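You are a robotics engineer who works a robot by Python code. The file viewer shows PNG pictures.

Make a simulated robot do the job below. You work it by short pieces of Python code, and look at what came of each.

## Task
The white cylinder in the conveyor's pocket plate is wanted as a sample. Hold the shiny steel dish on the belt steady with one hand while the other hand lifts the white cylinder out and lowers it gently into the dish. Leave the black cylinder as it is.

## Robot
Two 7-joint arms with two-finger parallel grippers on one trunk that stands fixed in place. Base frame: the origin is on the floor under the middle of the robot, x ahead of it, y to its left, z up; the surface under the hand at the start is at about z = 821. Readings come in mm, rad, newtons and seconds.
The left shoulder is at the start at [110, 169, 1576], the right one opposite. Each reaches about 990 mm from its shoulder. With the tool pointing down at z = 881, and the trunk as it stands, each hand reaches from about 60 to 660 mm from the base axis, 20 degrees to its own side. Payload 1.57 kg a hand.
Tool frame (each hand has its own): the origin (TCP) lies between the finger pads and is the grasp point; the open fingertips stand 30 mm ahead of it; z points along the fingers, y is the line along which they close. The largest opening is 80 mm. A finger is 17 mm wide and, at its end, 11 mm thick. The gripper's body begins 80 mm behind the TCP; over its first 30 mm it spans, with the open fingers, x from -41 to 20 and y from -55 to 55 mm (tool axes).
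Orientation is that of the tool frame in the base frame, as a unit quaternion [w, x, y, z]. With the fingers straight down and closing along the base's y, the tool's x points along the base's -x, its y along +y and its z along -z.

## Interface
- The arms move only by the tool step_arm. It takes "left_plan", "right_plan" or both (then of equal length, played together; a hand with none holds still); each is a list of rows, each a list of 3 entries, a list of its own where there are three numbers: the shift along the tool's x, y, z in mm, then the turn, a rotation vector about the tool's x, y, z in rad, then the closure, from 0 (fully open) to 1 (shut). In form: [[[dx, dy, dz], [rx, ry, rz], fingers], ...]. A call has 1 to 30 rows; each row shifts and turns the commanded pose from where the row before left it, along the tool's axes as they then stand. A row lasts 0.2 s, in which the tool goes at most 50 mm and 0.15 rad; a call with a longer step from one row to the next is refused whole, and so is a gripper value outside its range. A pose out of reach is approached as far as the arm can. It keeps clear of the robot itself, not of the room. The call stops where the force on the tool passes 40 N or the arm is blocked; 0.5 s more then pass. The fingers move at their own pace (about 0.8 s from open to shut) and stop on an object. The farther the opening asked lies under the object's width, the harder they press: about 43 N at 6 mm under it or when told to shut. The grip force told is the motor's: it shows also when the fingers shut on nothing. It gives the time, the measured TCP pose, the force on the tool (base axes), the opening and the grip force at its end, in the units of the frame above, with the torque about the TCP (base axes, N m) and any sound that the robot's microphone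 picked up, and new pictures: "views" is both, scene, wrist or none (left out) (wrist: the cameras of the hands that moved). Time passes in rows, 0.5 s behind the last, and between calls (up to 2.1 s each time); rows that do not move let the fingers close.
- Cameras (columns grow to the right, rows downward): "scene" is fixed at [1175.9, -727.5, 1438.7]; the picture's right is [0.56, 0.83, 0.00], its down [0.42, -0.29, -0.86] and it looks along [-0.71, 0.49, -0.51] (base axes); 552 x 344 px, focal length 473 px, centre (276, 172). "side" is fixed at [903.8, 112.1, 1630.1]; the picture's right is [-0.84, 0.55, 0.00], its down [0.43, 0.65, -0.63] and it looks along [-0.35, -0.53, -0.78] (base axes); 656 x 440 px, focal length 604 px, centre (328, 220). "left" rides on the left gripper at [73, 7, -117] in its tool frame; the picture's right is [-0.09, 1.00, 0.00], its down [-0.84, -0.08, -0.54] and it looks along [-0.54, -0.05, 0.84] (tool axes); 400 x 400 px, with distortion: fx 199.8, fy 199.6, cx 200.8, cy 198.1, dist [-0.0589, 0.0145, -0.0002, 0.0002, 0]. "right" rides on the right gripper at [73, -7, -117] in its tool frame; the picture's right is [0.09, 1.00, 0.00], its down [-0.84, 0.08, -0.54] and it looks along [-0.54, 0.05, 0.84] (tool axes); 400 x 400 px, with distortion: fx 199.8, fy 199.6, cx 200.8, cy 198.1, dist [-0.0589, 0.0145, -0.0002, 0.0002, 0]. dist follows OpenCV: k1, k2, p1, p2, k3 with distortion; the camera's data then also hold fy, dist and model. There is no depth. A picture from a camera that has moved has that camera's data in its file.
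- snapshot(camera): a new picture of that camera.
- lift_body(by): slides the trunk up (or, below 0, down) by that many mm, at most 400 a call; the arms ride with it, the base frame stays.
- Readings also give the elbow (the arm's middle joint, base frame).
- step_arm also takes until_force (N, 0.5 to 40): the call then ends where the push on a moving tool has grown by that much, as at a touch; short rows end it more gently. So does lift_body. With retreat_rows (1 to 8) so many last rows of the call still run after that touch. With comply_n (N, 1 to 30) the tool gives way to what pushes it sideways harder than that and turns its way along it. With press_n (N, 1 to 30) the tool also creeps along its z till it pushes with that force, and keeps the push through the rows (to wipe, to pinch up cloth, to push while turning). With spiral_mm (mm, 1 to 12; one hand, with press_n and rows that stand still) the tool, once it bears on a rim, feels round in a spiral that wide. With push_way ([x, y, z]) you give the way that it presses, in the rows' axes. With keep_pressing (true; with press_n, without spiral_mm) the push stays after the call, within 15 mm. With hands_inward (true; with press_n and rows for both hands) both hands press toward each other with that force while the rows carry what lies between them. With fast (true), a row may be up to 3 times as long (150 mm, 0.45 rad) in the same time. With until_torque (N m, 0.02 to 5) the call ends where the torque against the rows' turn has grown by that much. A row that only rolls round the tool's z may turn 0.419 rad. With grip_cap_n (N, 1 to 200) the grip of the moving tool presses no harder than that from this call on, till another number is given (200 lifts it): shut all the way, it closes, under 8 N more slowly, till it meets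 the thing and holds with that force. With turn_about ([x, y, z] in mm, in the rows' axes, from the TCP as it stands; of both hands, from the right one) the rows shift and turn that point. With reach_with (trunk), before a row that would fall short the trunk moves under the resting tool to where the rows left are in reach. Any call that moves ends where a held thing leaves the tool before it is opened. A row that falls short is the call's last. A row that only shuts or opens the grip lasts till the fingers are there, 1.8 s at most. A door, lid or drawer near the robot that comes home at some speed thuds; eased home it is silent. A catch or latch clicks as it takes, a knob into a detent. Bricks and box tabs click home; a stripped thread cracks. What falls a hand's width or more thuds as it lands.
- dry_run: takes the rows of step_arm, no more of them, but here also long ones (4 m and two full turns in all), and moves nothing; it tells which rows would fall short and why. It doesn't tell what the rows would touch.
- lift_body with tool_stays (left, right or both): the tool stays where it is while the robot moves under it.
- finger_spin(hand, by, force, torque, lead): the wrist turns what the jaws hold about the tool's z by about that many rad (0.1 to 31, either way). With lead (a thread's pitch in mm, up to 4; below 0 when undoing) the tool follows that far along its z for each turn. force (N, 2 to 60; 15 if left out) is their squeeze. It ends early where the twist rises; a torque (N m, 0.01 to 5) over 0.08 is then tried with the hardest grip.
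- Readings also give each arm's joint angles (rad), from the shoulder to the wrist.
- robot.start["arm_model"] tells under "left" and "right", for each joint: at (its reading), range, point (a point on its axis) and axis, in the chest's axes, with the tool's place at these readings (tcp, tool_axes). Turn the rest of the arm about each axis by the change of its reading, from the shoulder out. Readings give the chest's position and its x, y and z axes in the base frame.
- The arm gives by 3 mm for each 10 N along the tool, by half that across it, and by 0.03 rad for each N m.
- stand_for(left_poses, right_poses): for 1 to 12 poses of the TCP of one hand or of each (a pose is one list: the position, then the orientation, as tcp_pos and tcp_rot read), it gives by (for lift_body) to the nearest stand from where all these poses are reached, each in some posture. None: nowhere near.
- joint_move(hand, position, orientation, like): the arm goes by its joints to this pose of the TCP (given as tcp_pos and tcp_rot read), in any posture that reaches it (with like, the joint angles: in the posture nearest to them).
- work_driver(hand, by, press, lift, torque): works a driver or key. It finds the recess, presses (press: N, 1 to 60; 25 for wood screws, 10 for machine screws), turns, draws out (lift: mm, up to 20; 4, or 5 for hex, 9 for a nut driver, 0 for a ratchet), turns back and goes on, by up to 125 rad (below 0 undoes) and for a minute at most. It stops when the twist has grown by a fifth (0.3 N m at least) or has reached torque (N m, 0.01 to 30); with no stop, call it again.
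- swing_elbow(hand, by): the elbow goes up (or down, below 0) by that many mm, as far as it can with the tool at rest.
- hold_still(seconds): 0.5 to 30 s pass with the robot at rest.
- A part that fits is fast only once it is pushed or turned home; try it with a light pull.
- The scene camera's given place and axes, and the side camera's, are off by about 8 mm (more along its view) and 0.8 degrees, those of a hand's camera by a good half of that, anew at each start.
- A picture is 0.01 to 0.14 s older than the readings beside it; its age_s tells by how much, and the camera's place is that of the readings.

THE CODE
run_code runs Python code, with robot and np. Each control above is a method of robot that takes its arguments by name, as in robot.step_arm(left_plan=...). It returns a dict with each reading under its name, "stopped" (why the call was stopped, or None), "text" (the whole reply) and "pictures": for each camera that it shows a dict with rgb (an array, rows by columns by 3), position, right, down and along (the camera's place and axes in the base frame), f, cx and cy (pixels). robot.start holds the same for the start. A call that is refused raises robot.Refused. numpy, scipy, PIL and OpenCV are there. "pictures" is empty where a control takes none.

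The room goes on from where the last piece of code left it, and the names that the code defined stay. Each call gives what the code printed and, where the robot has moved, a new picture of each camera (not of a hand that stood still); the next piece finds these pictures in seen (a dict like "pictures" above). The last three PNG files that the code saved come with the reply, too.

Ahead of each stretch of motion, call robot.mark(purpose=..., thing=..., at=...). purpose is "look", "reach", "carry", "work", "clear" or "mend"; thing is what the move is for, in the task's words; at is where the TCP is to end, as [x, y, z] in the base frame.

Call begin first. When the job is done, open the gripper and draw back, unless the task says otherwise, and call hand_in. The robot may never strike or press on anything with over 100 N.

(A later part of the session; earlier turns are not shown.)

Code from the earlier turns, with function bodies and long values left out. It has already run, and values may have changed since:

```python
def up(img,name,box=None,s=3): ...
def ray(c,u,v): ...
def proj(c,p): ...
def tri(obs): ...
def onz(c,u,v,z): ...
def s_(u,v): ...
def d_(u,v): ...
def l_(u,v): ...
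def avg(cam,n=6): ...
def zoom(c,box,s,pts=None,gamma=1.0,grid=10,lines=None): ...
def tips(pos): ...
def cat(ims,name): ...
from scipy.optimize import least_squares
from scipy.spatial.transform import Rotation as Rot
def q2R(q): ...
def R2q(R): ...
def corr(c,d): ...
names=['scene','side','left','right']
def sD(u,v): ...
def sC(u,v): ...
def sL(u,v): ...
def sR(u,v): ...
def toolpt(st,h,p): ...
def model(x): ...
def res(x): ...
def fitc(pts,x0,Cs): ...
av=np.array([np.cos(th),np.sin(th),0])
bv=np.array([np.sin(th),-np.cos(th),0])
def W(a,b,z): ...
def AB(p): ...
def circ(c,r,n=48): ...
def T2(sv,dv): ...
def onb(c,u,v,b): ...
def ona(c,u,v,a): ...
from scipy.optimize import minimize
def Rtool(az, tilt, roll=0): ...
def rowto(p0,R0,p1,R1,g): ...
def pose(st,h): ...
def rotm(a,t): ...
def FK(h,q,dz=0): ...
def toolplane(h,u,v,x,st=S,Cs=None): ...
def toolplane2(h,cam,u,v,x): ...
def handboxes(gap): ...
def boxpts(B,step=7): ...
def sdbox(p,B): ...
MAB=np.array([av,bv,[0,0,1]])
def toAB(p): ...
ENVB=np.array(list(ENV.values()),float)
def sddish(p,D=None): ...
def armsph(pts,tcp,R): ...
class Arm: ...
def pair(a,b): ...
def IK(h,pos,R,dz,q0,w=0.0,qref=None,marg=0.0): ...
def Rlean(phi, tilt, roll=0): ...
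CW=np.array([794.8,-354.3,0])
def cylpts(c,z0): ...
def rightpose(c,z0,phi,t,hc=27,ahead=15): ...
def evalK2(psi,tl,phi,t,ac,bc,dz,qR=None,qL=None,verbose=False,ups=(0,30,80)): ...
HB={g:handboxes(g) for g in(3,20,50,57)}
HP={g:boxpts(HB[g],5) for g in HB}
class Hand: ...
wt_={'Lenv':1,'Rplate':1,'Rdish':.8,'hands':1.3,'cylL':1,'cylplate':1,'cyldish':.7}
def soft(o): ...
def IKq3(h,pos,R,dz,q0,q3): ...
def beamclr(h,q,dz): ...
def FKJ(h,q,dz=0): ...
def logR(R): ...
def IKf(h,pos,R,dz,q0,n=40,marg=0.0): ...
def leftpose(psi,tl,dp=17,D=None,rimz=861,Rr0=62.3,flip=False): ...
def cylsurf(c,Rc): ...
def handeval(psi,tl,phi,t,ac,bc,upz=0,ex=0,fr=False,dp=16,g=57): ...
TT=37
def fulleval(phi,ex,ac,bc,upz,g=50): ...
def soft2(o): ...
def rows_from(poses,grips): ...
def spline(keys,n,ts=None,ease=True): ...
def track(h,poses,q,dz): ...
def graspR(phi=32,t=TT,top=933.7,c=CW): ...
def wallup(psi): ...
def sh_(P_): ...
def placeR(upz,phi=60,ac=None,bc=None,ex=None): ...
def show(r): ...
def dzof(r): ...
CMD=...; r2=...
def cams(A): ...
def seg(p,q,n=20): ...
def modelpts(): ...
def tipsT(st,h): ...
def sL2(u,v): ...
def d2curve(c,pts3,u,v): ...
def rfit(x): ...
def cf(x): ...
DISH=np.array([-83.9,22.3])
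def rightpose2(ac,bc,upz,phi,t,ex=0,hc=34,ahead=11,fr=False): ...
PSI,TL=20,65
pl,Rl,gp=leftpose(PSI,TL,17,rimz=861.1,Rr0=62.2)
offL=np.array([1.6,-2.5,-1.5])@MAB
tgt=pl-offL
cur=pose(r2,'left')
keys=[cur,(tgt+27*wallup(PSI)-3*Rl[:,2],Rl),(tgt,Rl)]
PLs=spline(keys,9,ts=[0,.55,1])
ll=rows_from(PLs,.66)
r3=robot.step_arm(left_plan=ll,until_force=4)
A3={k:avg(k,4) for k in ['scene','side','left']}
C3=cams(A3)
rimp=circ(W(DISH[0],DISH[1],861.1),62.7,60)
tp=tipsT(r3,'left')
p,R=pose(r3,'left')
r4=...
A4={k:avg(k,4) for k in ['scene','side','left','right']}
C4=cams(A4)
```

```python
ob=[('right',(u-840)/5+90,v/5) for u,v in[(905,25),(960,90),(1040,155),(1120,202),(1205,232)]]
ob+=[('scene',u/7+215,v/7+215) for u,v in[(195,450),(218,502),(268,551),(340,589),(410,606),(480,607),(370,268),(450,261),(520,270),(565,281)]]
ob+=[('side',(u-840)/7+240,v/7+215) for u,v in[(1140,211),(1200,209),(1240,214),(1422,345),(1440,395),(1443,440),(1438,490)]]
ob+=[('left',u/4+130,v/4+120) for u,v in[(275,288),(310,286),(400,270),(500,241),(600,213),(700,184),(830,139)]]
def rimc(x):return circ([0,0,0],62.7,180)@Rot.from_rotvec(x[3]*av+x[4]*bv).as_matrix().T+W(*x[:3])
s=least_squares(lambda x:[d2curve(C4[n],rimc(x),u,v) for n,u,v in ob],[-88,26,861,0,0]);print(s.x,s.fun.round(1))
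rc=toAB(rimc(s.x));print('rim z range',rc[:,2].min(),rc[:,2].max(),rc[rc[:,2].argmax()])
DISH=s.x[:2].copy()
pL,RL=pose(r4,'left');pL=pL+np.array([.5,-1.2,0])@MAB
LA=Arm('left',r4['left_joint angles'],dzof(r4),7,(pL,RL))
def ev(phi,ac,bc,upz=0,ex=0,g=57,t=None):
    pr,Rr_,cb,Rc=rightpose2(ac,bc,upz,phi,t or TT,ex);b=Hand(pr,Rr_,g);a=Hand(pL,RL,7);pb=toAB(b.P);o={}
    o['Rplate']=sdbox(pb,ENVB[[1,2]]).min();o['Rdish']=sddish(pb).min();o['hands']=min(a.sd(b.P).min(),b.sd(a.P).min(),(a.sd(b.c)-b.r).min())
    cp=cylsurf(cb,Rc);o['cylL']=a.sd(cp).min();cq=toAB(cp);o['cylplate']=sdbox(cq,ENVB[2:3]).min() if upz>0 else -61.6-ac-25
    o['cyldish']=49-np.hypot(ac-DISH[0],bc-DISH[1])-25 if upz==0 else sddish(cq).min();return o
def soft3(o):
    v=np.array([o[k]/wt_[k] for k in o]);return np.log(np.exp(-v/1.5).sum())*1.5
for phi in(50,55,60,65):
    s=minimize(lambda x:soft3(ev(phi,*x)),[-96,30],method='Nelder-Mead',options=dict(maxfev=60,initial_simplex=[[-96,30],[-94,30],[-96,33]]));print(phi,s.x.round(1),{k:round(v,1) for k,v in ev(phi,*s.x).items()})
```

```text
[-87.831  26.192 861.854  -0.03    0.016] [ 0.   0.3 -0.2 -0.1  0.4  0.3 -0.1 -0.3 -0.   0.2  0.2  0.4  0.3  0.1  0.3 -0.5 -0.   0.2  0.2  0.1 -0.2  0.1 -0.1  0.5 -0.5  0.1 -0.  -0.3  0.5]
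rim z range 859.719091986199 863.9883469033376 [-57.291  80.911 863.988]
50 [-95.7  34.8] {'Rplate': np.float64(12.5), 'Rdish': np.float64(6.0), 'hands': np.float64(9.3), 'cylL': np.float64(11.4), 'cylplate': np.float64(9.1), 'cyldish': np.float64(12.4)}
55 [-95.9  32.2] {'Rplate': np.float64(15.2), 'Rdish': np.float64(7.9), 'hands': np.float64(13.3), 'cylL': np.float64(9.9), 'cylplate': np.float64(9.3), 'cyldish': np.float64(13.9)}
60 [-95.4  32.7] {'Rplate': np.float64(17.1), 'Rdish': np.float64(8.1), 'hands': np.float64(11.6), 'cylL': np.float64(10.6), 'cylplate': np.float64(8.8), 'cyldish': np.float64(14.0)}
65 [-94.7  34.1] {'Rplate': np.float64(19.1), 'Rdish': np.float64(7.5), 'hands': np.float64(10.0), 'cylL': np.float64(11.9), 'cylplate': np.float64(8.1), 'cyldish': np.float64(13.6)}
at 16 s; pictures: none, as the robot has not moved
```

```python
CW=W(.3,100.7,0);PHI=56;AC,BC=-96,32.3
pg,Rg=graspR();UP0=933.7-8-34-822.5   # height of the cylinder's foot over the dish floor while in its pocket
def key(ac,bc,upz,phi,ex):return rightpose2(ac,bc,upz,phi,TT,ex)[:2]
def cylof(p,R):
    Rc=R@Rg.T;return p+19*R[:,2]-34*Rc[:,2],Rc
def check(poses,q,dz,gap=50,hold=True,LA_=None):
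    LA_=LA_ or LA;qs,es=track('right',poses,np.array(q),dz)
    for (p,R),q,e in zip(poses,qs,es):
        b=Arm('right',q,dz,gap,(p,R));dh,da=b.env();h1,h2=pair(LA_,b);o=dict(beam=min(dh[4],da[4]),plate=dh[2],dish=sddish(toAB(b.P)).min(),hands=h1,arms=h2)
        if hold:
            cp=cylsurf(*cylof(p,R));cq=toAB(cp);o.update(cplate=sdbox(cq,ENVB[2:3]).min(),cdish=sddish(cq).min(),cL=LA_.sd(cp).min(),cz=cq[:,2].min())
        print(AB(p).round(),{k:round(v) for k,v in o.items()},q.round(2),round(e,1))
    return qs
cur=pose(r4,'right')
PA=spline([cur,(pg-12*Rg[:,2]+[0,0,22],Rg),(pg,Rg)],8)
qa=check(PA,r4['right_joint angles'],dzof(r4),80,False)
keysC=[(pg,Rg),key(.3,100.7,UP0+16,32,0),key(-35,80,UP0+27,38,8),key(-88,48,UP0+24,50,19),key(-104,39,66,PHI,16),key(-102,37,42,PHI,10),key(-98.5,34,22,PHI,3.5),key(AC,BC,9,PHI,0)]
PC=spline(keysC,20);print()
qc=check(PC,qa[-1],dzof(r4))
```

```text
[ -18.   65. 1018.] {'beam': 31, 'plate': 90, 'dish': 128, 'hands': 110, 'arms': 80} [-0.21  0.35  0.45  0.31  0.56 -0.57  0.05] 0.0
[ -17.   68. 1012.] {'beam': 32, 'plate': 84, 'dish': 123, 'hands': 106, 'arms': 78} [-0.22  0.35  0.45  0.3   0.55 -0.56  0.04] 0.0
[ -15.   72. 1003.] {'beam': 35, 'plate': 76, 'dish': 116, 'hands': 101, 'arms': 75} [-0.22  0.35  0.44  0.29  0.53 -0.55  0.02] 0.0
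[-13.  77. 993.] {'beam': 38, 'plate': 65, 'dish': 107, 'hands': 94, 'arms': 71} [-0.23  0.35  0.43  0.28  0.51 -0.54 -0.  ] 0.0
[-11.  82. 981.] {'beam': 41, 'plate': 53, 'dish': 97, 'hands': 86, 'arms': 68} [-0.23  0.35  0.43  0.26  0.49 -0.52 -0.02] 0.0
[ -9.  85. 969.] {'beam': 45, 'plate': 41, 'dish': 88, 'hands': 77, 'arms': 64} [-0.23  0.35  0.42  0.25  0.48 -0.51 -0.03] 0.0
[ -8.  88. 957.] {'beam': 48, 'plate': 29, 'dish': 79, 'hands': 69, 'arms': 61} [-0.23  0.35  0.41  0.24  0.47 -0.49 -0.04] 0.0
[ -7.  89. 947.] {'beam': 51, 'plate': 20, 'dish': 72, 'hands': 63, 'arms': 58} [-0.23  0.35  0.41  0.23  0.46 -0.48 -0.05] 0.0
[ -6.  90. 941.] {'beam': 53, 'plate': 13, 'dish': 68, 'hands': 58, 'arms': 56} [-0.23  0.35  0.4   0.23  0.46 -0.47 -0.05] 0.0

[ -6.  90. 941.] {'beam': 53, 'plate': 13, 'dish': 68, 'hands': 58, 'arms': 56, 'cplate': -7, 'cdish': 40, 'cL': 132, 'cz': 892} [-0.23  0.35  0.4   0.23  0.46 -0.47 -0.05] 0.0
[ -6.  91. 951.] {'beam': 52, 'plate': 23, 'dish': 76, 'hands': 66, 'arms': 58, 'cplate': 3, 'cdish': 48, 'cL': 135, 'cz': 901} [-0.24  0.35  0.41  0.23  0.46 -0.48 -0.05] 0.0
[ -6.  91. 958.] {'beam': 50, 'plate': 30, 'dish': 82, 'hands': 72, 'arms': 60, 'cplate': 10, 'cdish': 54, 'cL': 137, 'cz': 908} [-0.24  0.36  0.41  0.23  0.45 -0.49 -0.06] 0.0
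[-10.  89. 961.] {'beam': 43, 'plate': 33, 'dish': 83, 'hands': 70, 'arms': 64, 'cplate': 13, 'cdish': 55, 'cL': 134, 'cz': 912} [-0.22  0.34  0.42  0.25  0.5  -0.49 -0.04] 0.0
[-20.  83. 964.] {'beam': 27, 'plate': 37, 'dish': 82, 'hands': 63, 'arms': 75, 'cplate': 15, 'cdish': 54, 'cL': 126, 'cz': 914} [-0.18  0.31  0.43  0.29  0.59 -0.5  -0.02] 0.0
[-33.  76. 966.] {'beam': 9, 'plate': 39, 'dish': 80, 'hands': 52, 'arms': 70, 'cplate': 17, 'cdish': 54, 'cL': 116, 'cz': 915} [-0.12  0.28  0.45  0.33  0.71 -0.49  0.01] 0.0
[-45.  69. 966.] {'beam': -6, 'plate': 40, 'dish': 79, 'hands': 41, 'arms': 63, 'cplate': 17, 'cdish': 54, 'cL': 105, 'cz': 916} [-0.04  0.25  0.45  0.36  0.8  -0.48  0.03] 0.0
[-56.  62. 966.] {'beam': -14, 'plate': 41, 'dish': 78, 'hands': 36, 'arms': 59, 'cplate': 16, 'cdish': 55, 'cL': 96, 'cz': 915} [ 0.03  0.23  0.45  0.39  0.87 -0.47  0.02] 0.0
[-68.  55. 965.] {'beam': -9, 'plate': 41, 'dish': 78, 'hands': 34, 'arms': 58, 'cplate': 16, 'cdish': 56, 'cL': 86, 'cz': 914} [ 0.11  0.21  0.45  0.41  0.95 -0.45  0.  ] 0.0
[-80.  49. 964.] {'beam': -4, 'plate': 41, 'dish': 77, 'hands': 33, 'arms': 61, 'cplate': 16, 'cdish': 57, 'cL': 77, 'cz': 913} [ 0.19  0.19  0.44  0.43  1.02 -0.43 -0.04] 0.0
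[-91.  43. 962.] {'beam': 4, 'plate': 40, 'dish': 77, 'hands': 39, 'arms': 68, 'cplate': 17, 'cdish': 57, 'cL': 67, 'cz': 911} [ 0.26  0.18  0.44  0.44  1.08 -0.42 -0.11] 0.0
[-101.   38.  960.] {'beam': 9, 'plate': 38, 'dish': 75, 'hands': 50, 'arms': 78, 'cplate': 18, 'cdish': 56, 'cL': 58, 'cz': 909} [ 0.31  0.17  0.43  0.44  1.14 -0.42 -0.19] 0.0
[-111.   33.  949.] {'beam': 16, 'plate': 29, 'dish': 64, 'hands': 47, 'arms': 78, 'cplate': 13, 'cdish': 46, 'cL': 42, 'cz': 898} [ 0.35  0.18  0.41  0.43  1.2  -0.43 -0.3 ] 0.0
[-117.   31.  934.] {'beam': 25, 'plate': 22, 'dish': 48, 'hands': 39, 'arms': 76, 'cplate': 10, 'cdish': 32, 'cL': 26, 'cz': 883} [ 0.36  0.18  0.4   0.42  1.23 -0.44 -0.38] 0.0
[-116.   30.  923.] {'beam': 26, 'plate': 15, 'dish': 36, 'hands': 35, 'arms': 71, 'cplate': 11, 'cdish': 24, 'cL': 19, 'cz': 872} [ 0.33  0.18  0.41  0.41  1.2  -0.45 -0.38] 0.0
[-114.   29.  912.] {'beam': 24, 'plate': 9, 'dish': 26, 'hands': 31, 'arms': 67, 'cplate': 13, 'cdish': 20, 'cL': 15, 'cz': 861} [ 0.3   0.18  0.41  0.4   1.17 -0.46 -0.38] 0.0
[-112.   29.  904.] {'beam': 23, 'plate': 8, 'dish': 19, 'hands': 28, 'arms': 63, 'cplate': 14, 'cdish': 20, 'cL': 12, 'cz': 854} [ 0.26  0.19  0.42  0.4   1.15 -0.48 -0.37] 0.0
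[-110.   28.  898.] {'beam': 22, 'plate': 7, 'dish': 15, 'hands': 25, 'arms': 60, 'cplate': 13, 'cdish': 19, 'cL': 11, 'cz': 848} [ 0.23  0.2   0.42  0.39  1.12 -0.49 -0.37] 0.0
[-108.   27.  892.] {'beam': 22, 'plate': 8, 'dish': 14, 'hands': 23, 'arms': 56, 'cplate': 12, 'cdish': 19, 'cL': 11, 'cz': 842} [ 0.21  0.2   0.42  0.38  1.1  -0.5  -0.37] 0.0
[-107.   26.  886.] {'beam': 22, 'plate': 11, 'dish': 14, 'hands': 20, 'arms': 53, 'cplate': 11, 'cdish': 18, 'cL': 10, 'cz': 836} [ 0.18  0.2   0.42  0.37  1.08 -0.5  -0.37] 0.0
[-105.   26.  881.] {'beam': 23, 'plate': 13, 'dish': 14, 'hands': 18, 'arms': 50, 'cplate': 11, 'cdish': 18, 'cL': 11, 'cz': 832} [ 0.16  0.21  0.43  0.37  1.06 -0.51 -0.38] 0.0
at 16 s; pictures: none, as the robot has not moved
```

```python
dz=dzof(r4)
for q3 in(.45,.15):
  for ac,bc,u in((0,100,UP0+20),(-25,86,UP0+25),(-50,72,UP0+25),(-75,56,UP0+25),(-100,42,UP0+18)):
    print('q3',q3,'a',ac)
    for ex in(0,10,20,28):
        row=[]
        for phi in(10,20,32,45,56):
            p,R=key(ac,bc,u,phi,ex);q,e=IKq3('right',p,R,dz,[0,.25,q3,.36,.8,-.48,0],q3);b=Arm('right',q,dz,50,(p,R));dh,da=b.env()
            row.append('%4d/%3d/%3d%s'%(da[4],min(pair(LA,b)),dh[2],'x' if e>1 else ' '))
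        print('   ex',ex,*row)
```

```text
q3 0.45 a 0
   ex 0  112/ 41/ 33    81/ 46/ 33    51/ 60/ 33    26/ 74/ 33    14/ 83/ 33 
   ex 10  108/ 21/ 33    75/ 41/ 33    42/ 48/ 33    14/ 52/ 33    -1/ 63/ 33 
   ex 20  119/  7/ 33    88/ 23/ 33    53/ 23/ 33    27/ 26/ 33    15/ 48/ 33 
   ex 28  137/-10/ 20   106/  9/ 20    73/  6/ 21    53/ 19/ 34    46/ 36/ 34 
q3 0.45 a -25
   ex 0   82/ 42/ 38    54/ 60/ 38    23/ 66/ 38    -1/ 68/ 38   -14/ 79/ 38 
   ex 10   85/ 37/ 38    54/ 40/ 38    21/ 40/ 38    -7/ 41/ 38   -22/ 59/ 38 
   ex 20  103/ 17/ 38    71/ 15/ 38    37/ 16/ 38    18/ 20/ 38    11/ 46/ 38 
   ex 28  123/  4/ 26    92/ -4/ 26    62/ -3/ 39    46/  8/ 39    41/ 40/ 39 
q3 0.45 a -50
   ex 0   57/ 55/ 38    31/ 55/ 38     0/ 55/ 38   -25/ 66/ 38   -38/ 81/ 38 
   ex 10   68/ 31/ 38    38/ 28/ 38     2/ 28/ 38   -17/ 43/ 38   -23/ 60/ 38 
   ex 20   90/  5/ 38    60/  3/ 38    28/  3/ 38    13/ 19/ 38     9/ 44/ 38 
   ex 28  113/-13/ 34    84/ -9/ 39    55/ -9/ 39    43/  8/ 39    42/ 41/ 39 
q3 0.45 a -75
   ex 0   38/ 48/ 38    11/ 48/ 38   -18/ 54/ 38   -45/ 70/ 38   -51/ 83/ 38 
   ex 10   55/ 22/ 38    26/ 22/ 38    -7/ 30/ 38   -22/ 47/ 38   -26/ 65/ 38 
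   ex 20   81/ -1/ 38    51/ -1/ 38    20/  5/ 38    11/ 27/ 38    10/ 51/ 38 
   ex 28  105/-16/ 39    76/-13/ 39    50/ -6/ 39    43/ 18/ 39    43/ 45/ 39 
q3 0.45 a -100
   ex 0   24/ 32/ 31     0/ 38/ 31   -27/ 53/ 32   -45/ 66/ 33   -51/ 64/ 36 
   ex 10   46/  6/ 31    18/ 16/ 31   -11/ 32/ 32   -18/ 57/ 33   -19/ 57/ 35 
   ex 20   75/-17/ 32    47/  1/ 32    25/ 20/ 32    18/ 44/ 33    20/ 49/ 35 
   ex 28  101/-33/ 32    76/ -7/ 32    57/  4/ 33    51/ 34/ 33    54/ 43/ 35 
q3 0.15 a 0
   ex 0  100/ 25/ 33    77/ 35/ 33    50/ 52/ 33    24/ 72/ 33     5/ 83/ 33 
   ex 10  116/  1/ 33    87/ 17/ 33    53/ 42/ 33    21/ 52/ 33     0/ 63/ 33 
   ex 20  135/-17/ 33   102/  6/ 33    65/ 23/ 33    37/ 26/ 33    24/ 48/ 33 
   ex 28  153/-32/ 20   121/ -6/ 20    87/  6/ 21    63/ 19/ 34    52/ 36/ 34 
q3 0.15 a -25
   ex 0   87/ 27/ 38    61/ 41/ 38    32/ 60/ 38     5/ 68/ 38   -13/ 79/ 38 
   ex 10  102/  7/ 38    70/ 29/ 38    32/ 40/ 38     1/ 41/ 38   -14/ 59/ 38 
   ex 20  121/ -4/ 38    88/ 15/ 38    51/ 16/ 38    26/ 20/ 38    14/ 46/ 38 
   ex 28  140/-18/ 26   107/ -4/ 26    73/ -3/ 39    51/  8/ 39    44/ 40/ 39 
q3 0.15 a -50
   ex 0   73/ 32/ 38    45/ 49/ 38    13/ 55/ 38   -13/ 66/ 38   -32/ 81/ 38 
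   ex 10   88/ 19/ 38    55/ 28/ 38    18/ 28/ 38    -7/ 43/ 38   -19/ 60/ 38 
   ex 20  108/  5/ 38    75/  3/ 38    40/  3/ 38    17/ 19/ 38    13/ 44/ 38 
   ex 28  127/-13/ 34    94/ -9/ 39    62/ -9/ 39    47/  8/ 39    45/ 41/ 39 
q3 0.15 a -75
   ex 0   59/ 41/ 38    29/ 48/ 38    -6/ 54/ 38   -37/ 70/ 38   -42/ 83/ 38 
   ex 10   75/ 22/ 38    42/ 22/ 38     5/ 30/ 38   -18/ 47/ 38   -22/ 65/ 38 
   ex 20   95/ -1/ 38    61/ -1/ 38    28/  5/ 38    15/ 27/ 38    14/ 51/ 38 
   ex 28  115/-16/ 39    85/-13/ 39    57/ -6/ 39    48/ 18/ 39    46/ 45/ 39 
q3 0.15 a -100
   ex 0   46/ 32/ 31    17/ 38/ 31   -17/ 53/ 32   -38/ 66/ 33   -48/ 64/ 36 
   ex 10   62/  6/ 31    30/ 16/ 31    -4/ 32/ 32   -13/ 57/ 33   -15/ 57/ 35 
   ex 20   84/-17/ 32    55/  1/ 32    31/ 20/ 32    23/ 44/ 33    24/ 49/ 35 
   ex 28  106/-33/ 32    80/ -7/ 32    60/  4/ 33    56/ 34/ 33    56/ 43/ 35
at 16 s; pictures: none, as the robot has not moved
```

```python
pLr,RLr=pose(r4,'left')
dR=Rot.from_rotvec(-0.8*(-0.030*av+0.016*bv)).as_matrix();piv=W(-87.8-25,26.2-45,821)
LT=(piv+dR@(pLr-piv),dR@RLr);print(AB(LT[0])-AB(pLr))
PA=spline([pose(r4,'right'),(pg-12*Rg[:,2]+[0,0,22],Rg),(pg,Rg)],9)
PLv=spline([(pLr,RLr),LT],9)
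rr=rows_from(PA,0);ll=rows_from(PLv,1.0);print(robot.dry_run(left_plan=ll,right_plan=rr)['text'])
robot.mark(purpose='reach',thing='white cylinder',at=[float(v) for v in pg])
r5=robot.step_arm(left_plan=ll,right_plan=rr);CMD={'left':LT,'right':PA[-1]};show(r5)
A5={k:avg(k,4) for k in names};C5=cams(A5)
cyp=np.r_[circ([CW[0],CW[1],933.7],25,24),circ([CW[0],CW[1],898.6],25,24)];rimp=circ(W(DISH[0],DISH[1],861.1),62.7,60)
zoom(C5['right'],(100,90,300,260),6,proj(C5['right'],cyp)).save('a.png')
tp=tipsT(r5,'right')
cat([zoom(C5['scene'],(230,225,370,325),6,proj(C5['scene'],np.r_[rimp,tp]),gamma=.8),zoom(C5['side'],(180,225,340,335),6,proj(C5['side'],np.r_[rimp,tp]),gamma=.8)],'c.png')
```

```text
[0.562 1.054 0.003]
every row is in reach
stopped: None
left ab [-138.4   -5.3  865.5] err [ 0.3 -0.9  0.6] [-0.002 -0.007 -0.001] F [-0.1, 0.7, 4.2] T [-0.07, 0.0, 0.0] gap 6.5 18.8 q [-0.033, 0.332, -0.424, 0.045, 0.059, -0.087, -0.812]
right ab [ -5.4  91.1 939.9] err [ 0.7  0.8 -1. ] [-0.002  0.007 -0.002] F [0.7, 0.6, 0.7] T [0.02, 0.03, 0.03] gap 80.3 0.1 q [-0.227, 0.344, 0.401, 0.237, 0.463, -0.48, -0.042]
chest [2.5, -2.3, 1246.5] t 18.1 []
at 18 s; pictures: scene, right, side, a.png, c.png
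```

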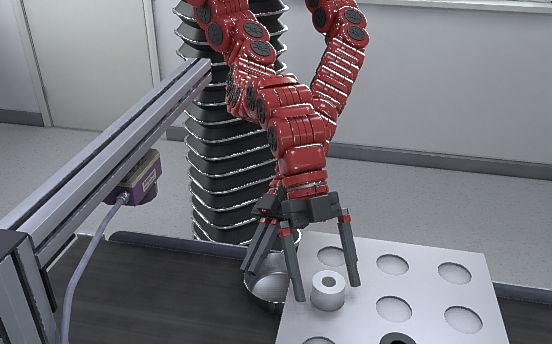

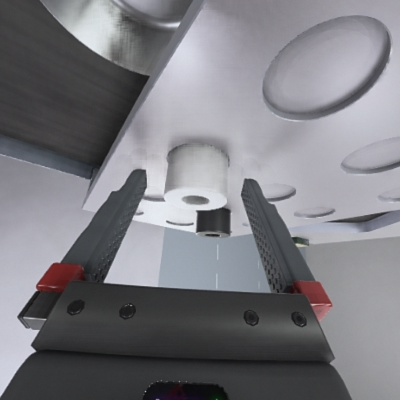

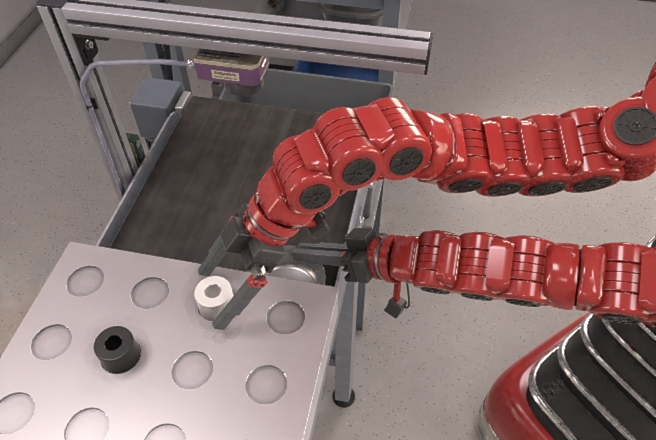

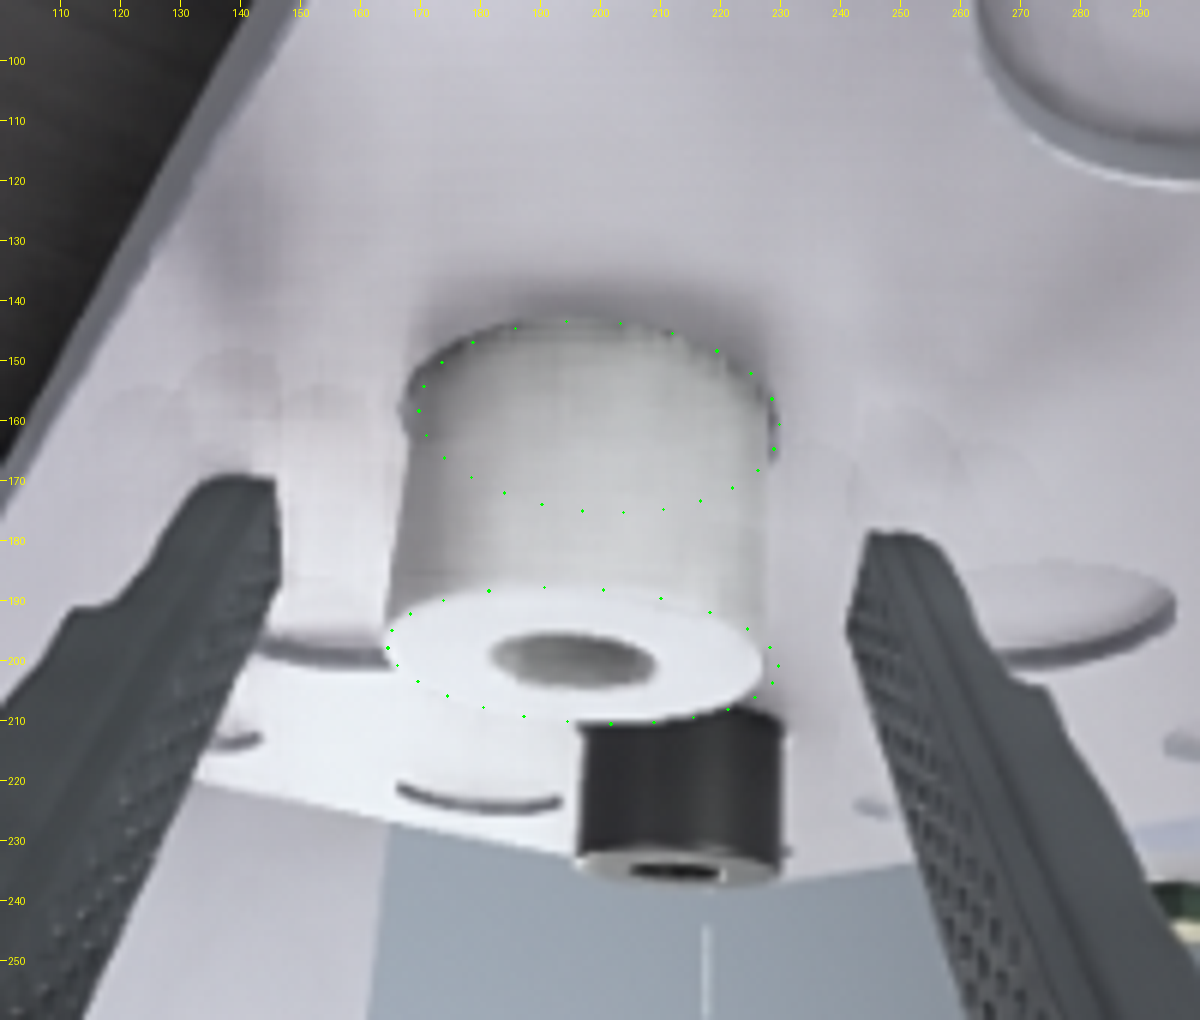

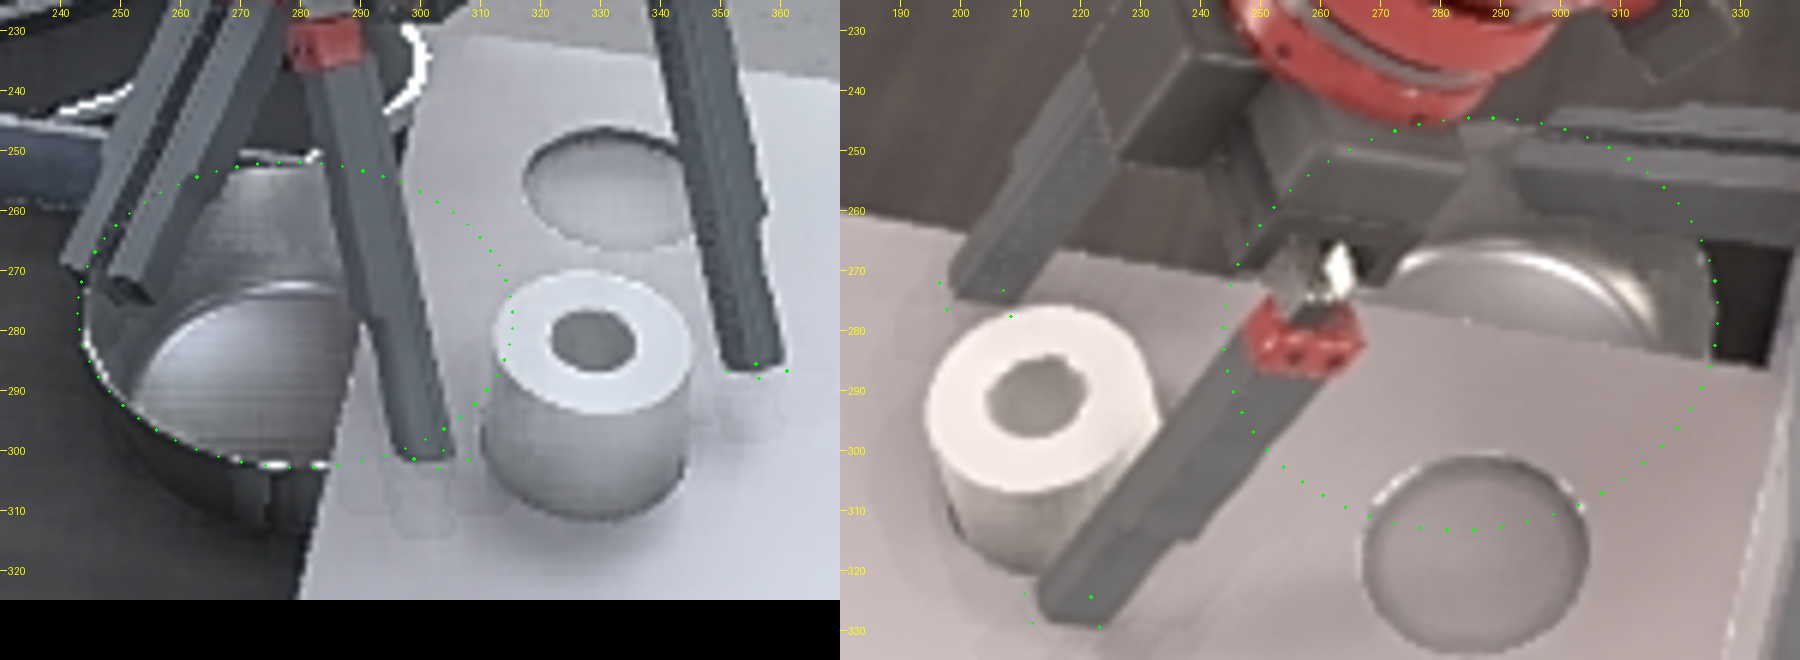

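```python
robot.mark(purpose='reach',thing='white cylinder',at=[float(v) for v in pg])
r6=robot.step_arm(right_plan=[[[0,0,0],[0,0,0],1.0]],grip_cap_n=25);show(r6)
if 44<r6['right_finger_gap']<53 and np.linalg.norm(r6['right_wrist_force'])<12:
    p6,R6=pose(r6,'right');P_=[(p6+[0,0,z],R6) for z in(0,3,8,14,19)]
    robot.mark(purpose='carry',thing='white cylinder',at=[float(v) for v in P_[-1][0]])
    r7=robot.step_arm(right_plan=rows_from(P_,1.0));CMD['right']=P_[-1];show(r7)
    A7={k:avg(k,4) for k in names};C7=cams(A7)
    p7,R7=pose(r7,'right');cb,Rc=cylof(p7,R7);cp=np.r_[circ([0,0,0],25,24),circ([0,0,42],25,24)]@Rc.T+cb
    zoom(C7['right'],(100,70,300,240),6,proj(C7['right'],cp)).save('a.png')
    cat([zoom(C7['scene'],(230,225,370,325),6,proj(C7['scene'],np.r_[rimp,cp]),gamma=.8),zoom(C7['side'],(180,225,340,335),6,proj(C7['side'],np.r_[rimp,cp]),gamma=.8)],'c.png')
```

```text
stopped: None
left ab [-138.4   -5.2  865.5] err [ 0.3 -0.8  0.6] [-0.001 -0.008 -0.   ] F [-1.0, 0.7, 3.8] T [-0.04, -0.02, -0.03] gap 6.5 18.9 q [-0.033, 0.332, -0.424, 0.045, 0.061, -0.087, -0.812]
right ab [ -6.6  90.6 940.6] err [-0.6  0.2 -0.3] [-0.002  0.003  0.003] F [1.3, 0.5, 0.6] T [-0.05, -0.04, -0.01] gap 49.1 24.8 q [-0.225, 0.342, 0.403, 0.241, 0.466, -0.482, -0.038]
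chest [2.5, -2.3, 1246.5] t 19.9 []
stopped: None
left ab [-138.5   -5.1  865.5] err [ 0.2 -0.7  0.6] [-0.001 -0.008 -0.   ] F [-0.6, 1.7, 2.6] T [-0.08, -0.04, 0.0] gap 6.5 18.7 q [-0.033, 0.332, -0.424, 0.045, 0.061, -0.087, -0.812]
right ab [ -5.6  89.8 958.8] err [ 1.1 -0.8 -0.8] [ 0.003  0.004 -0.001] F [0.0, 0.2, -2.2] T [-0.02, 0.04, -0.02] gap 49.3 24.2 q [-0.225, 0.354, 0.405, 0.244, 0.459, -0.497, -0.042]
chest [2.7, -2.4, 1246.5] t 21.1 []
at 21 s; pictures: scene, right, side, a.png, c.png
```

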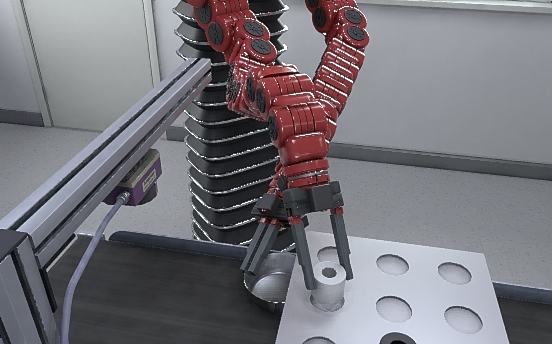

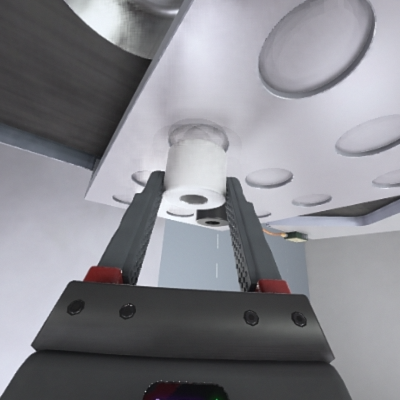

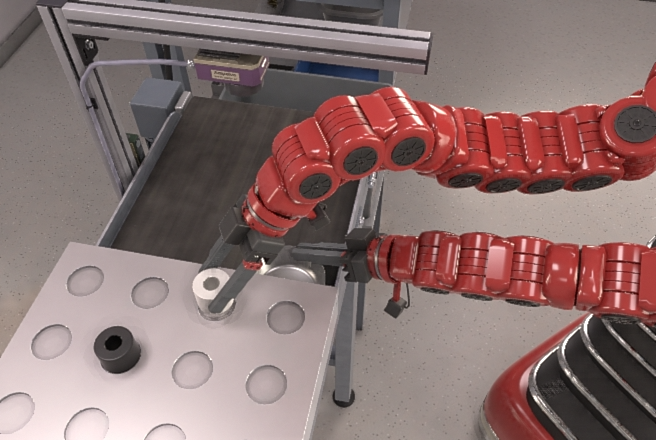

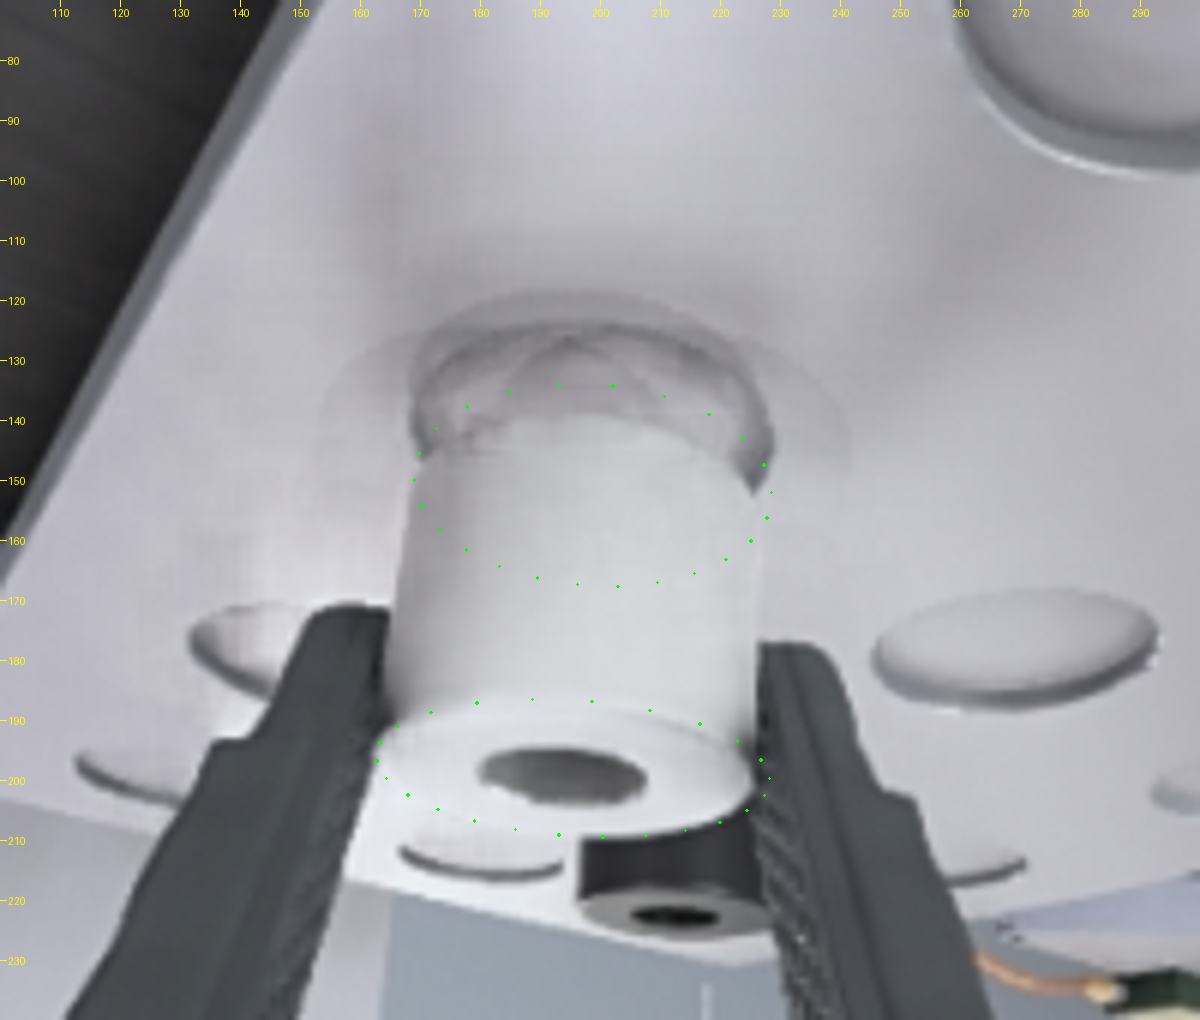

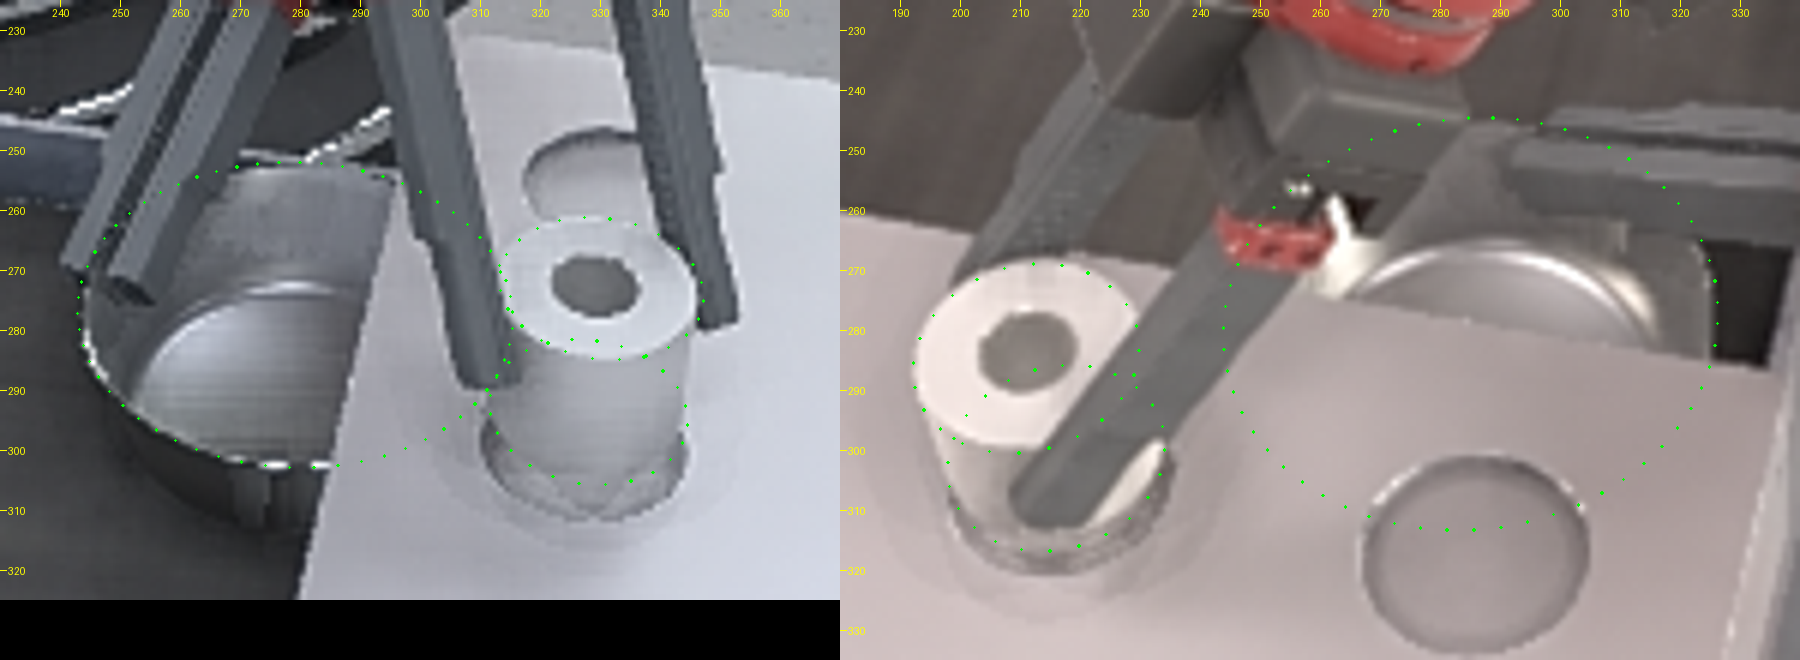

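```python
CH=39.5;HC=31.5;DISH=np.array([-87.0,26.8])
def rightpose2(ac,bc,upz,phi,t,ex=0,hc=None,ahead=11,fr=False):
    hc=HC;R0=Rlean(phi,t);R=Rlean(phi,t+ex);Rc=R@R0.T;g=W(ac,bc,822.5+upz+hc)
    return g-(30-ahead)*R[:,2],R,g-Rc[:,2]*hc,Rc
def cylof(p,R):
    Rc=R@Rg.T;return p+19*R[:,2]-HC*Rc[:,2],Rc
pL,RL=pose(r7,'left');pL=pL+np.array([.5,-1.2,0])@MAB
LA=Arm('left',r7['left_joint angles'],dzof(r7),7,(pL,RL))
HB[55]=handboxes(55);HP[55]=boxpts(HB[55],5)
for phi in(55,60,65):
    s=minimize(lambda x:soft3(ev(phi,*x,g=55)),[-96,32],method='Nelder-Mead',options=dict(maxfev=60,initial_simplex=[[-96,32],[-94,32],[-96,35]]));print(phi,s.x.round(1),{k:round(float(v),1) for k,v in ev(phi,*s.x,g=55).items()})
PHI=60;AC,BC=-95,33.5
U7=AB(p7+19*R7[:,2])[2]-HC-822.5;print(U7)
keysC=[(p7,R7),key(-1,100,U7+8,38,12),key(-12,94,U7+12,49,22),key(-55,70,U7+10,58,26),key(-100,47,U7+2,62,25),key(-106,43,66,63,20),key(-104,41,45,63,13)]
PC=spline(keysC,16)
qc=check(PC,r7['right_joint angles'],dzof(r7));print()
keysD=[keysC[-1],key(-100,38,26,62,6),key(-96,34.5,10,PHI,0),key(AC,BC,4,PHI,0)]
PD=spline(keysD,9);qd=check(PD,qc[-1],dzof(r7))
rr=rows_from(PC,1.0);print(max(np.linalg.norm(r[0]) for r in rr),max(np.linalg.norm(r[1]) for r in rr))
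print(robot.dry_run(right_plan=rr+rows_from(PD,1.0))['text'])
```

```text
55 [-95.2  33.2] {'Rplate': 16.3, 'Rdish': 7.8, 'hands': 11.6, 'cylL': 10.4, 'cylplate': 8.6, 'cyldish': 13.6}
60 [-94.5  34.5] {'Rplate': 18.3, 'Rdish': 7.4, 'hands': 10.1, 'cylL': 11.6, 'cylplate': 7.9, 'cyldish': 13.2}
65 [-93.9  36.1] {'Rplate': 20.1, 'Rdish': 6.6, 'hands': 8.8, 'cylL': 13.0, 'cylplate': 7.3, 'cyldish': 12.5}
89.54999624832294
[ -6.  90. 959.] {'beam': 50, 'plate': 31, 'dish': 81, 'hands': 71, 'arms': 58, 'cplate': 13, 'cdish': 57, 'cL': 137, 'cz': 912} [-0.23  0.36  0.4   0.23  0.45 -0.49 -0.05] 0.0
[ -6.  90. 960.] {'beam': 46, 'plate': 32, 'dish': 83, 'hands': 67, 'arms': 60, 'cplate': 14, 'cdish': 58, 'cL': 138, 'cz': 913} [-0.22  0.34  0.41  0.25  0.49 -0.48 -0.04] 0.0
[ -6.  90. 961.] {'beam': 40, 'plate': 34, 'dish': 86, 'hands': 61, 'arms': 64, 'cplate': 15, 'cdish': 59, 'cL': 140, 'cz': 914} [-0.19  0.32  0.41  0.27  0.53 -0.48 -0.03] 0.0
[ -7.  89. 963.] {'beam': 35, 'plate': 36, 'dish': 88, 'hands': 55, 'arms': 68, 'cplate': 16, 'cdish': 61, 'cL': 142, 'cz': 914} [-0.16  0.3   0.41  0.29  0.59 -0.46 -0.02] 0.0
[ -9.  89. 964.] {'beam': 29, 'plate': 38, 'dish': 91, 'hands': 49, 'arms': 68, 'cplate': 17, 'cdish': 62, 'cL': 143, 'cz': 915} [-0.13  0.28  0.41  0.31  0.64 -0.44 -0.02] 0.0
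[-11.  88. 964.] {'beam': 24, 'plate': 40, 'dish': 92, 'hands': 45, 'arms': 64, 'cplate': 17, 'cdish': 63, 'cL': 144, 'cz': 916} [-0.08  0.27  0.4   0.32  0.7  -0.42 -0.05] 0.0
[-14.  87. 965.] {'beam': 19, 'plate': 42, 'dish': 94, 'hands': 37, 'arms': 62, 'cplate': 18, 'cdish': 64, 'cL': 144, 'cz': 916} [-0.02  0.25  0.39  0.34  0.77 -0.4  -0.11] 0.0
[-19.  85. 965.] {'beam': 19, 'plate': 43, 'dish': 89, 'hands': 29, 'arms': 63, 'cplate': 18, 'cdish': 63, 'cL': 142, 'cz': 917} [ 0.05  0.24  0.37  0.34  0.85 -0.39 -0.2 ] 0.0
[-27.  82. 965.] {'beam': 24, 'plate': 44, 'dish': 83, 'hands': 31, 'arms': 69, 'cplate': 18, 'cdish': 60, 'cL': 136, 'cz': 917} [ 0.13  0.23  0.35  0.35  0.94 -0.38 -0.32] 0.0
[-48.  72. 964.] {'beam': 27, 'plate': 44, 'dish': 78, 'hands': 39, 'arms': 76, 'cplate': 17, 'cdish': 54, 'cL': 117, 'cz': 916} [ 0.25  0.22  0.32  0.36  1.07 -0.38 -0.46] 0.0
[-73.  59. 962.] {'beam': 33, 'plate': 42, 'dish': 79, 'hands': 49, 'arms': 82, 'cplate': 16, 'cdish': 55, 'cL': 93, 'cz': 914} [ 0.35  0.21  0.31  0.38  1.18 -0.4  -0.56] 0.0
[-100.   47.  959.] {'beam': 38, 'plate': 39, 'dish': 76, 'hands': 57, 'arms': 89, 'cplate': 21, 'cdish': 56, 'cL': 66, 'cz': 911} [ 0.44  0.2   0.3   0.39  1.26 -0.42 -0.61] 0.0
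[-116.   39.  953.] {'beam': 43, 'plate': 38, 'dish': 70, 'hands': 52, 'arms': 90, 'cplate': 23, 'cdish': 51, 'cL': 50, 'cz': 905} [ 0.49  0.19  0.3   0.4   1.3  -0.43 -0.64] 0.0
[-120.   36.  934.] {'beam': 48, 'plate': 27, 'dish': 50, 'hands': 45, 'arms': 85, 'cplate': 11, 'cdish': 33, 'cL': 30, 'cz': 886} [ 0.47  0.19  0.31  0.39  1.28 -0.45 -0.66] 0.0
[-120.   36.  923.] {'beam': 46, 'plate': 21, 'dish': 37, 'hands': 36, 'arms': 81, 'cplate': 12, 'cdish': 23, 'cL': 21, 'cz': 874} [ 0.44  0.2   0.32  0.38  1.25 -0.46 -0.65] 0.0
[-119.   35.  915.] {'beam': 41, 'plate': 16, 'dish': 29, 'hands': 31, 'arms': 78, 'cplate': 12, 'cdish': 19, 'cL': 17, 'cz': 867} [ 0.41  0.2   0.33  0.38  1.22 -0.47 -0.63] 0.0
[-117.   34.  911.] {'beam': 36, 'plate': 14, 'dish': 25, 'hands': 28, 'arms': 75, 'cplate': 13, 'cdish': 18, 'cL': 16, 'cz': 863} [ 0.39  0.2   0.34  0.38  1.2  -0.48 -0.61] 0.0

[-117.   34.  911.] {'beam': 36, 'plate': 14, 'dish': 25, 'hands': 28, 'arms': 75, 'cplate': 13, 'cdish': 18, 'cL': 16, 'cz': 863} [ 0.39  0.2   0.34  0.38  1.2  -0.48 -0.61] 0.0
[-116.   34.  909.] {'beam': 35, 'plate': 13, 'dish': 22, 'hands': 26, 'arms': 74, 'cplate': 14, 'cdish': 17, 'cL': 15, 'cz': 860} [ 0.38  0.2   0.34  0.38  1.19 -0.48 -0.61] 0.0
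[-115.   34.  905.] {'beam': 33, 'plate': 13, 'dish': 19, 'hands': 24, 'arms': 72, 'cplate': 14, 'cdish': 17, 'cL': 14, 'cz': 857} [ 0.36  0.21  0.35  0.37  1.17 -0.49 -0.6 ] 0.0
[-114.   33.  901.] {'beam': 30, 'plate': 11, 'dish': 15, 'hands': 22, 'arms': 69, 'cplate': 15, 'cdish': 17, 'cL': 12, 'cz': 853} [ 0.34  0.21  0.35  0.37  1.15 -0.49 -0.58] 0.0
[-112.   32.  896.] {'beam': 29, 'plate': 10, 'dish': 12, 'hands': 20, 'arms': 66, 'cplate': 14, 'cdish': 17, 'cL': 11, 'cz': 848} [ 0.31  0.21  0.36  0.37  1.13 -0.5  -0.56] 0.0
[-110.   31.  891.] {'beam': 26, 'plate': 10, 'dish': 11, 'hands': 18, 'arms': 62, 'cplate': 13, 'cdish': 16, 'cL': 11, 'cz': 844} [ 0.28  0.22  0.37  0.36  1.1  -0.51 -0.54] 0.0
[-109.   31.  888.] {'beam': 23, 'plate': 12, 'dish': 11, 'hands': 18, 'arms': 60, 'cplate': 12, 'cdish': 16, 'cL': 10, 'cz': 840} [ 0.25  0.22  0.37  0.36  1.07 -0.52 -0.52] 0.0
[-107.   30.  884.] {'beam': 22, 'plate': 14, 'dish': 11, 'hands': 17, 'arms': 57, 'cplate': 11, 'cdish': 17, 'cL': 10, 'cz': 837} [ 0.22  0.22  0.38  0.36  1.04 -0.52 -0.5 ] 0.0
[-106.   29.  879.] {'beam': 25, 'plate': 15, 'dish': 12, 'hands': 15, 'arms': 53, 'cplate': 12, 'cdish': 17, 'cL': 11, 'cz': 832} [ 0.21  0.22  0.38  0.36  1.03 -0.52 -0.49] 0.0
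[-105.   28.  873.] {'beam': 30, 'plate': 18, 'dish': 11, 'hands': 12, 'arms': 48, 'cplate': 16, 'cdish': 16, 'cL': 11, 'cz': 826} [ 0.21  0.22  0.38  0.35  1.03 -0.52 -0.5 ] 0.0
30.140225670169265 0.09256900246673527
every row is in reach
at 21 s; pictures: scene, side
```

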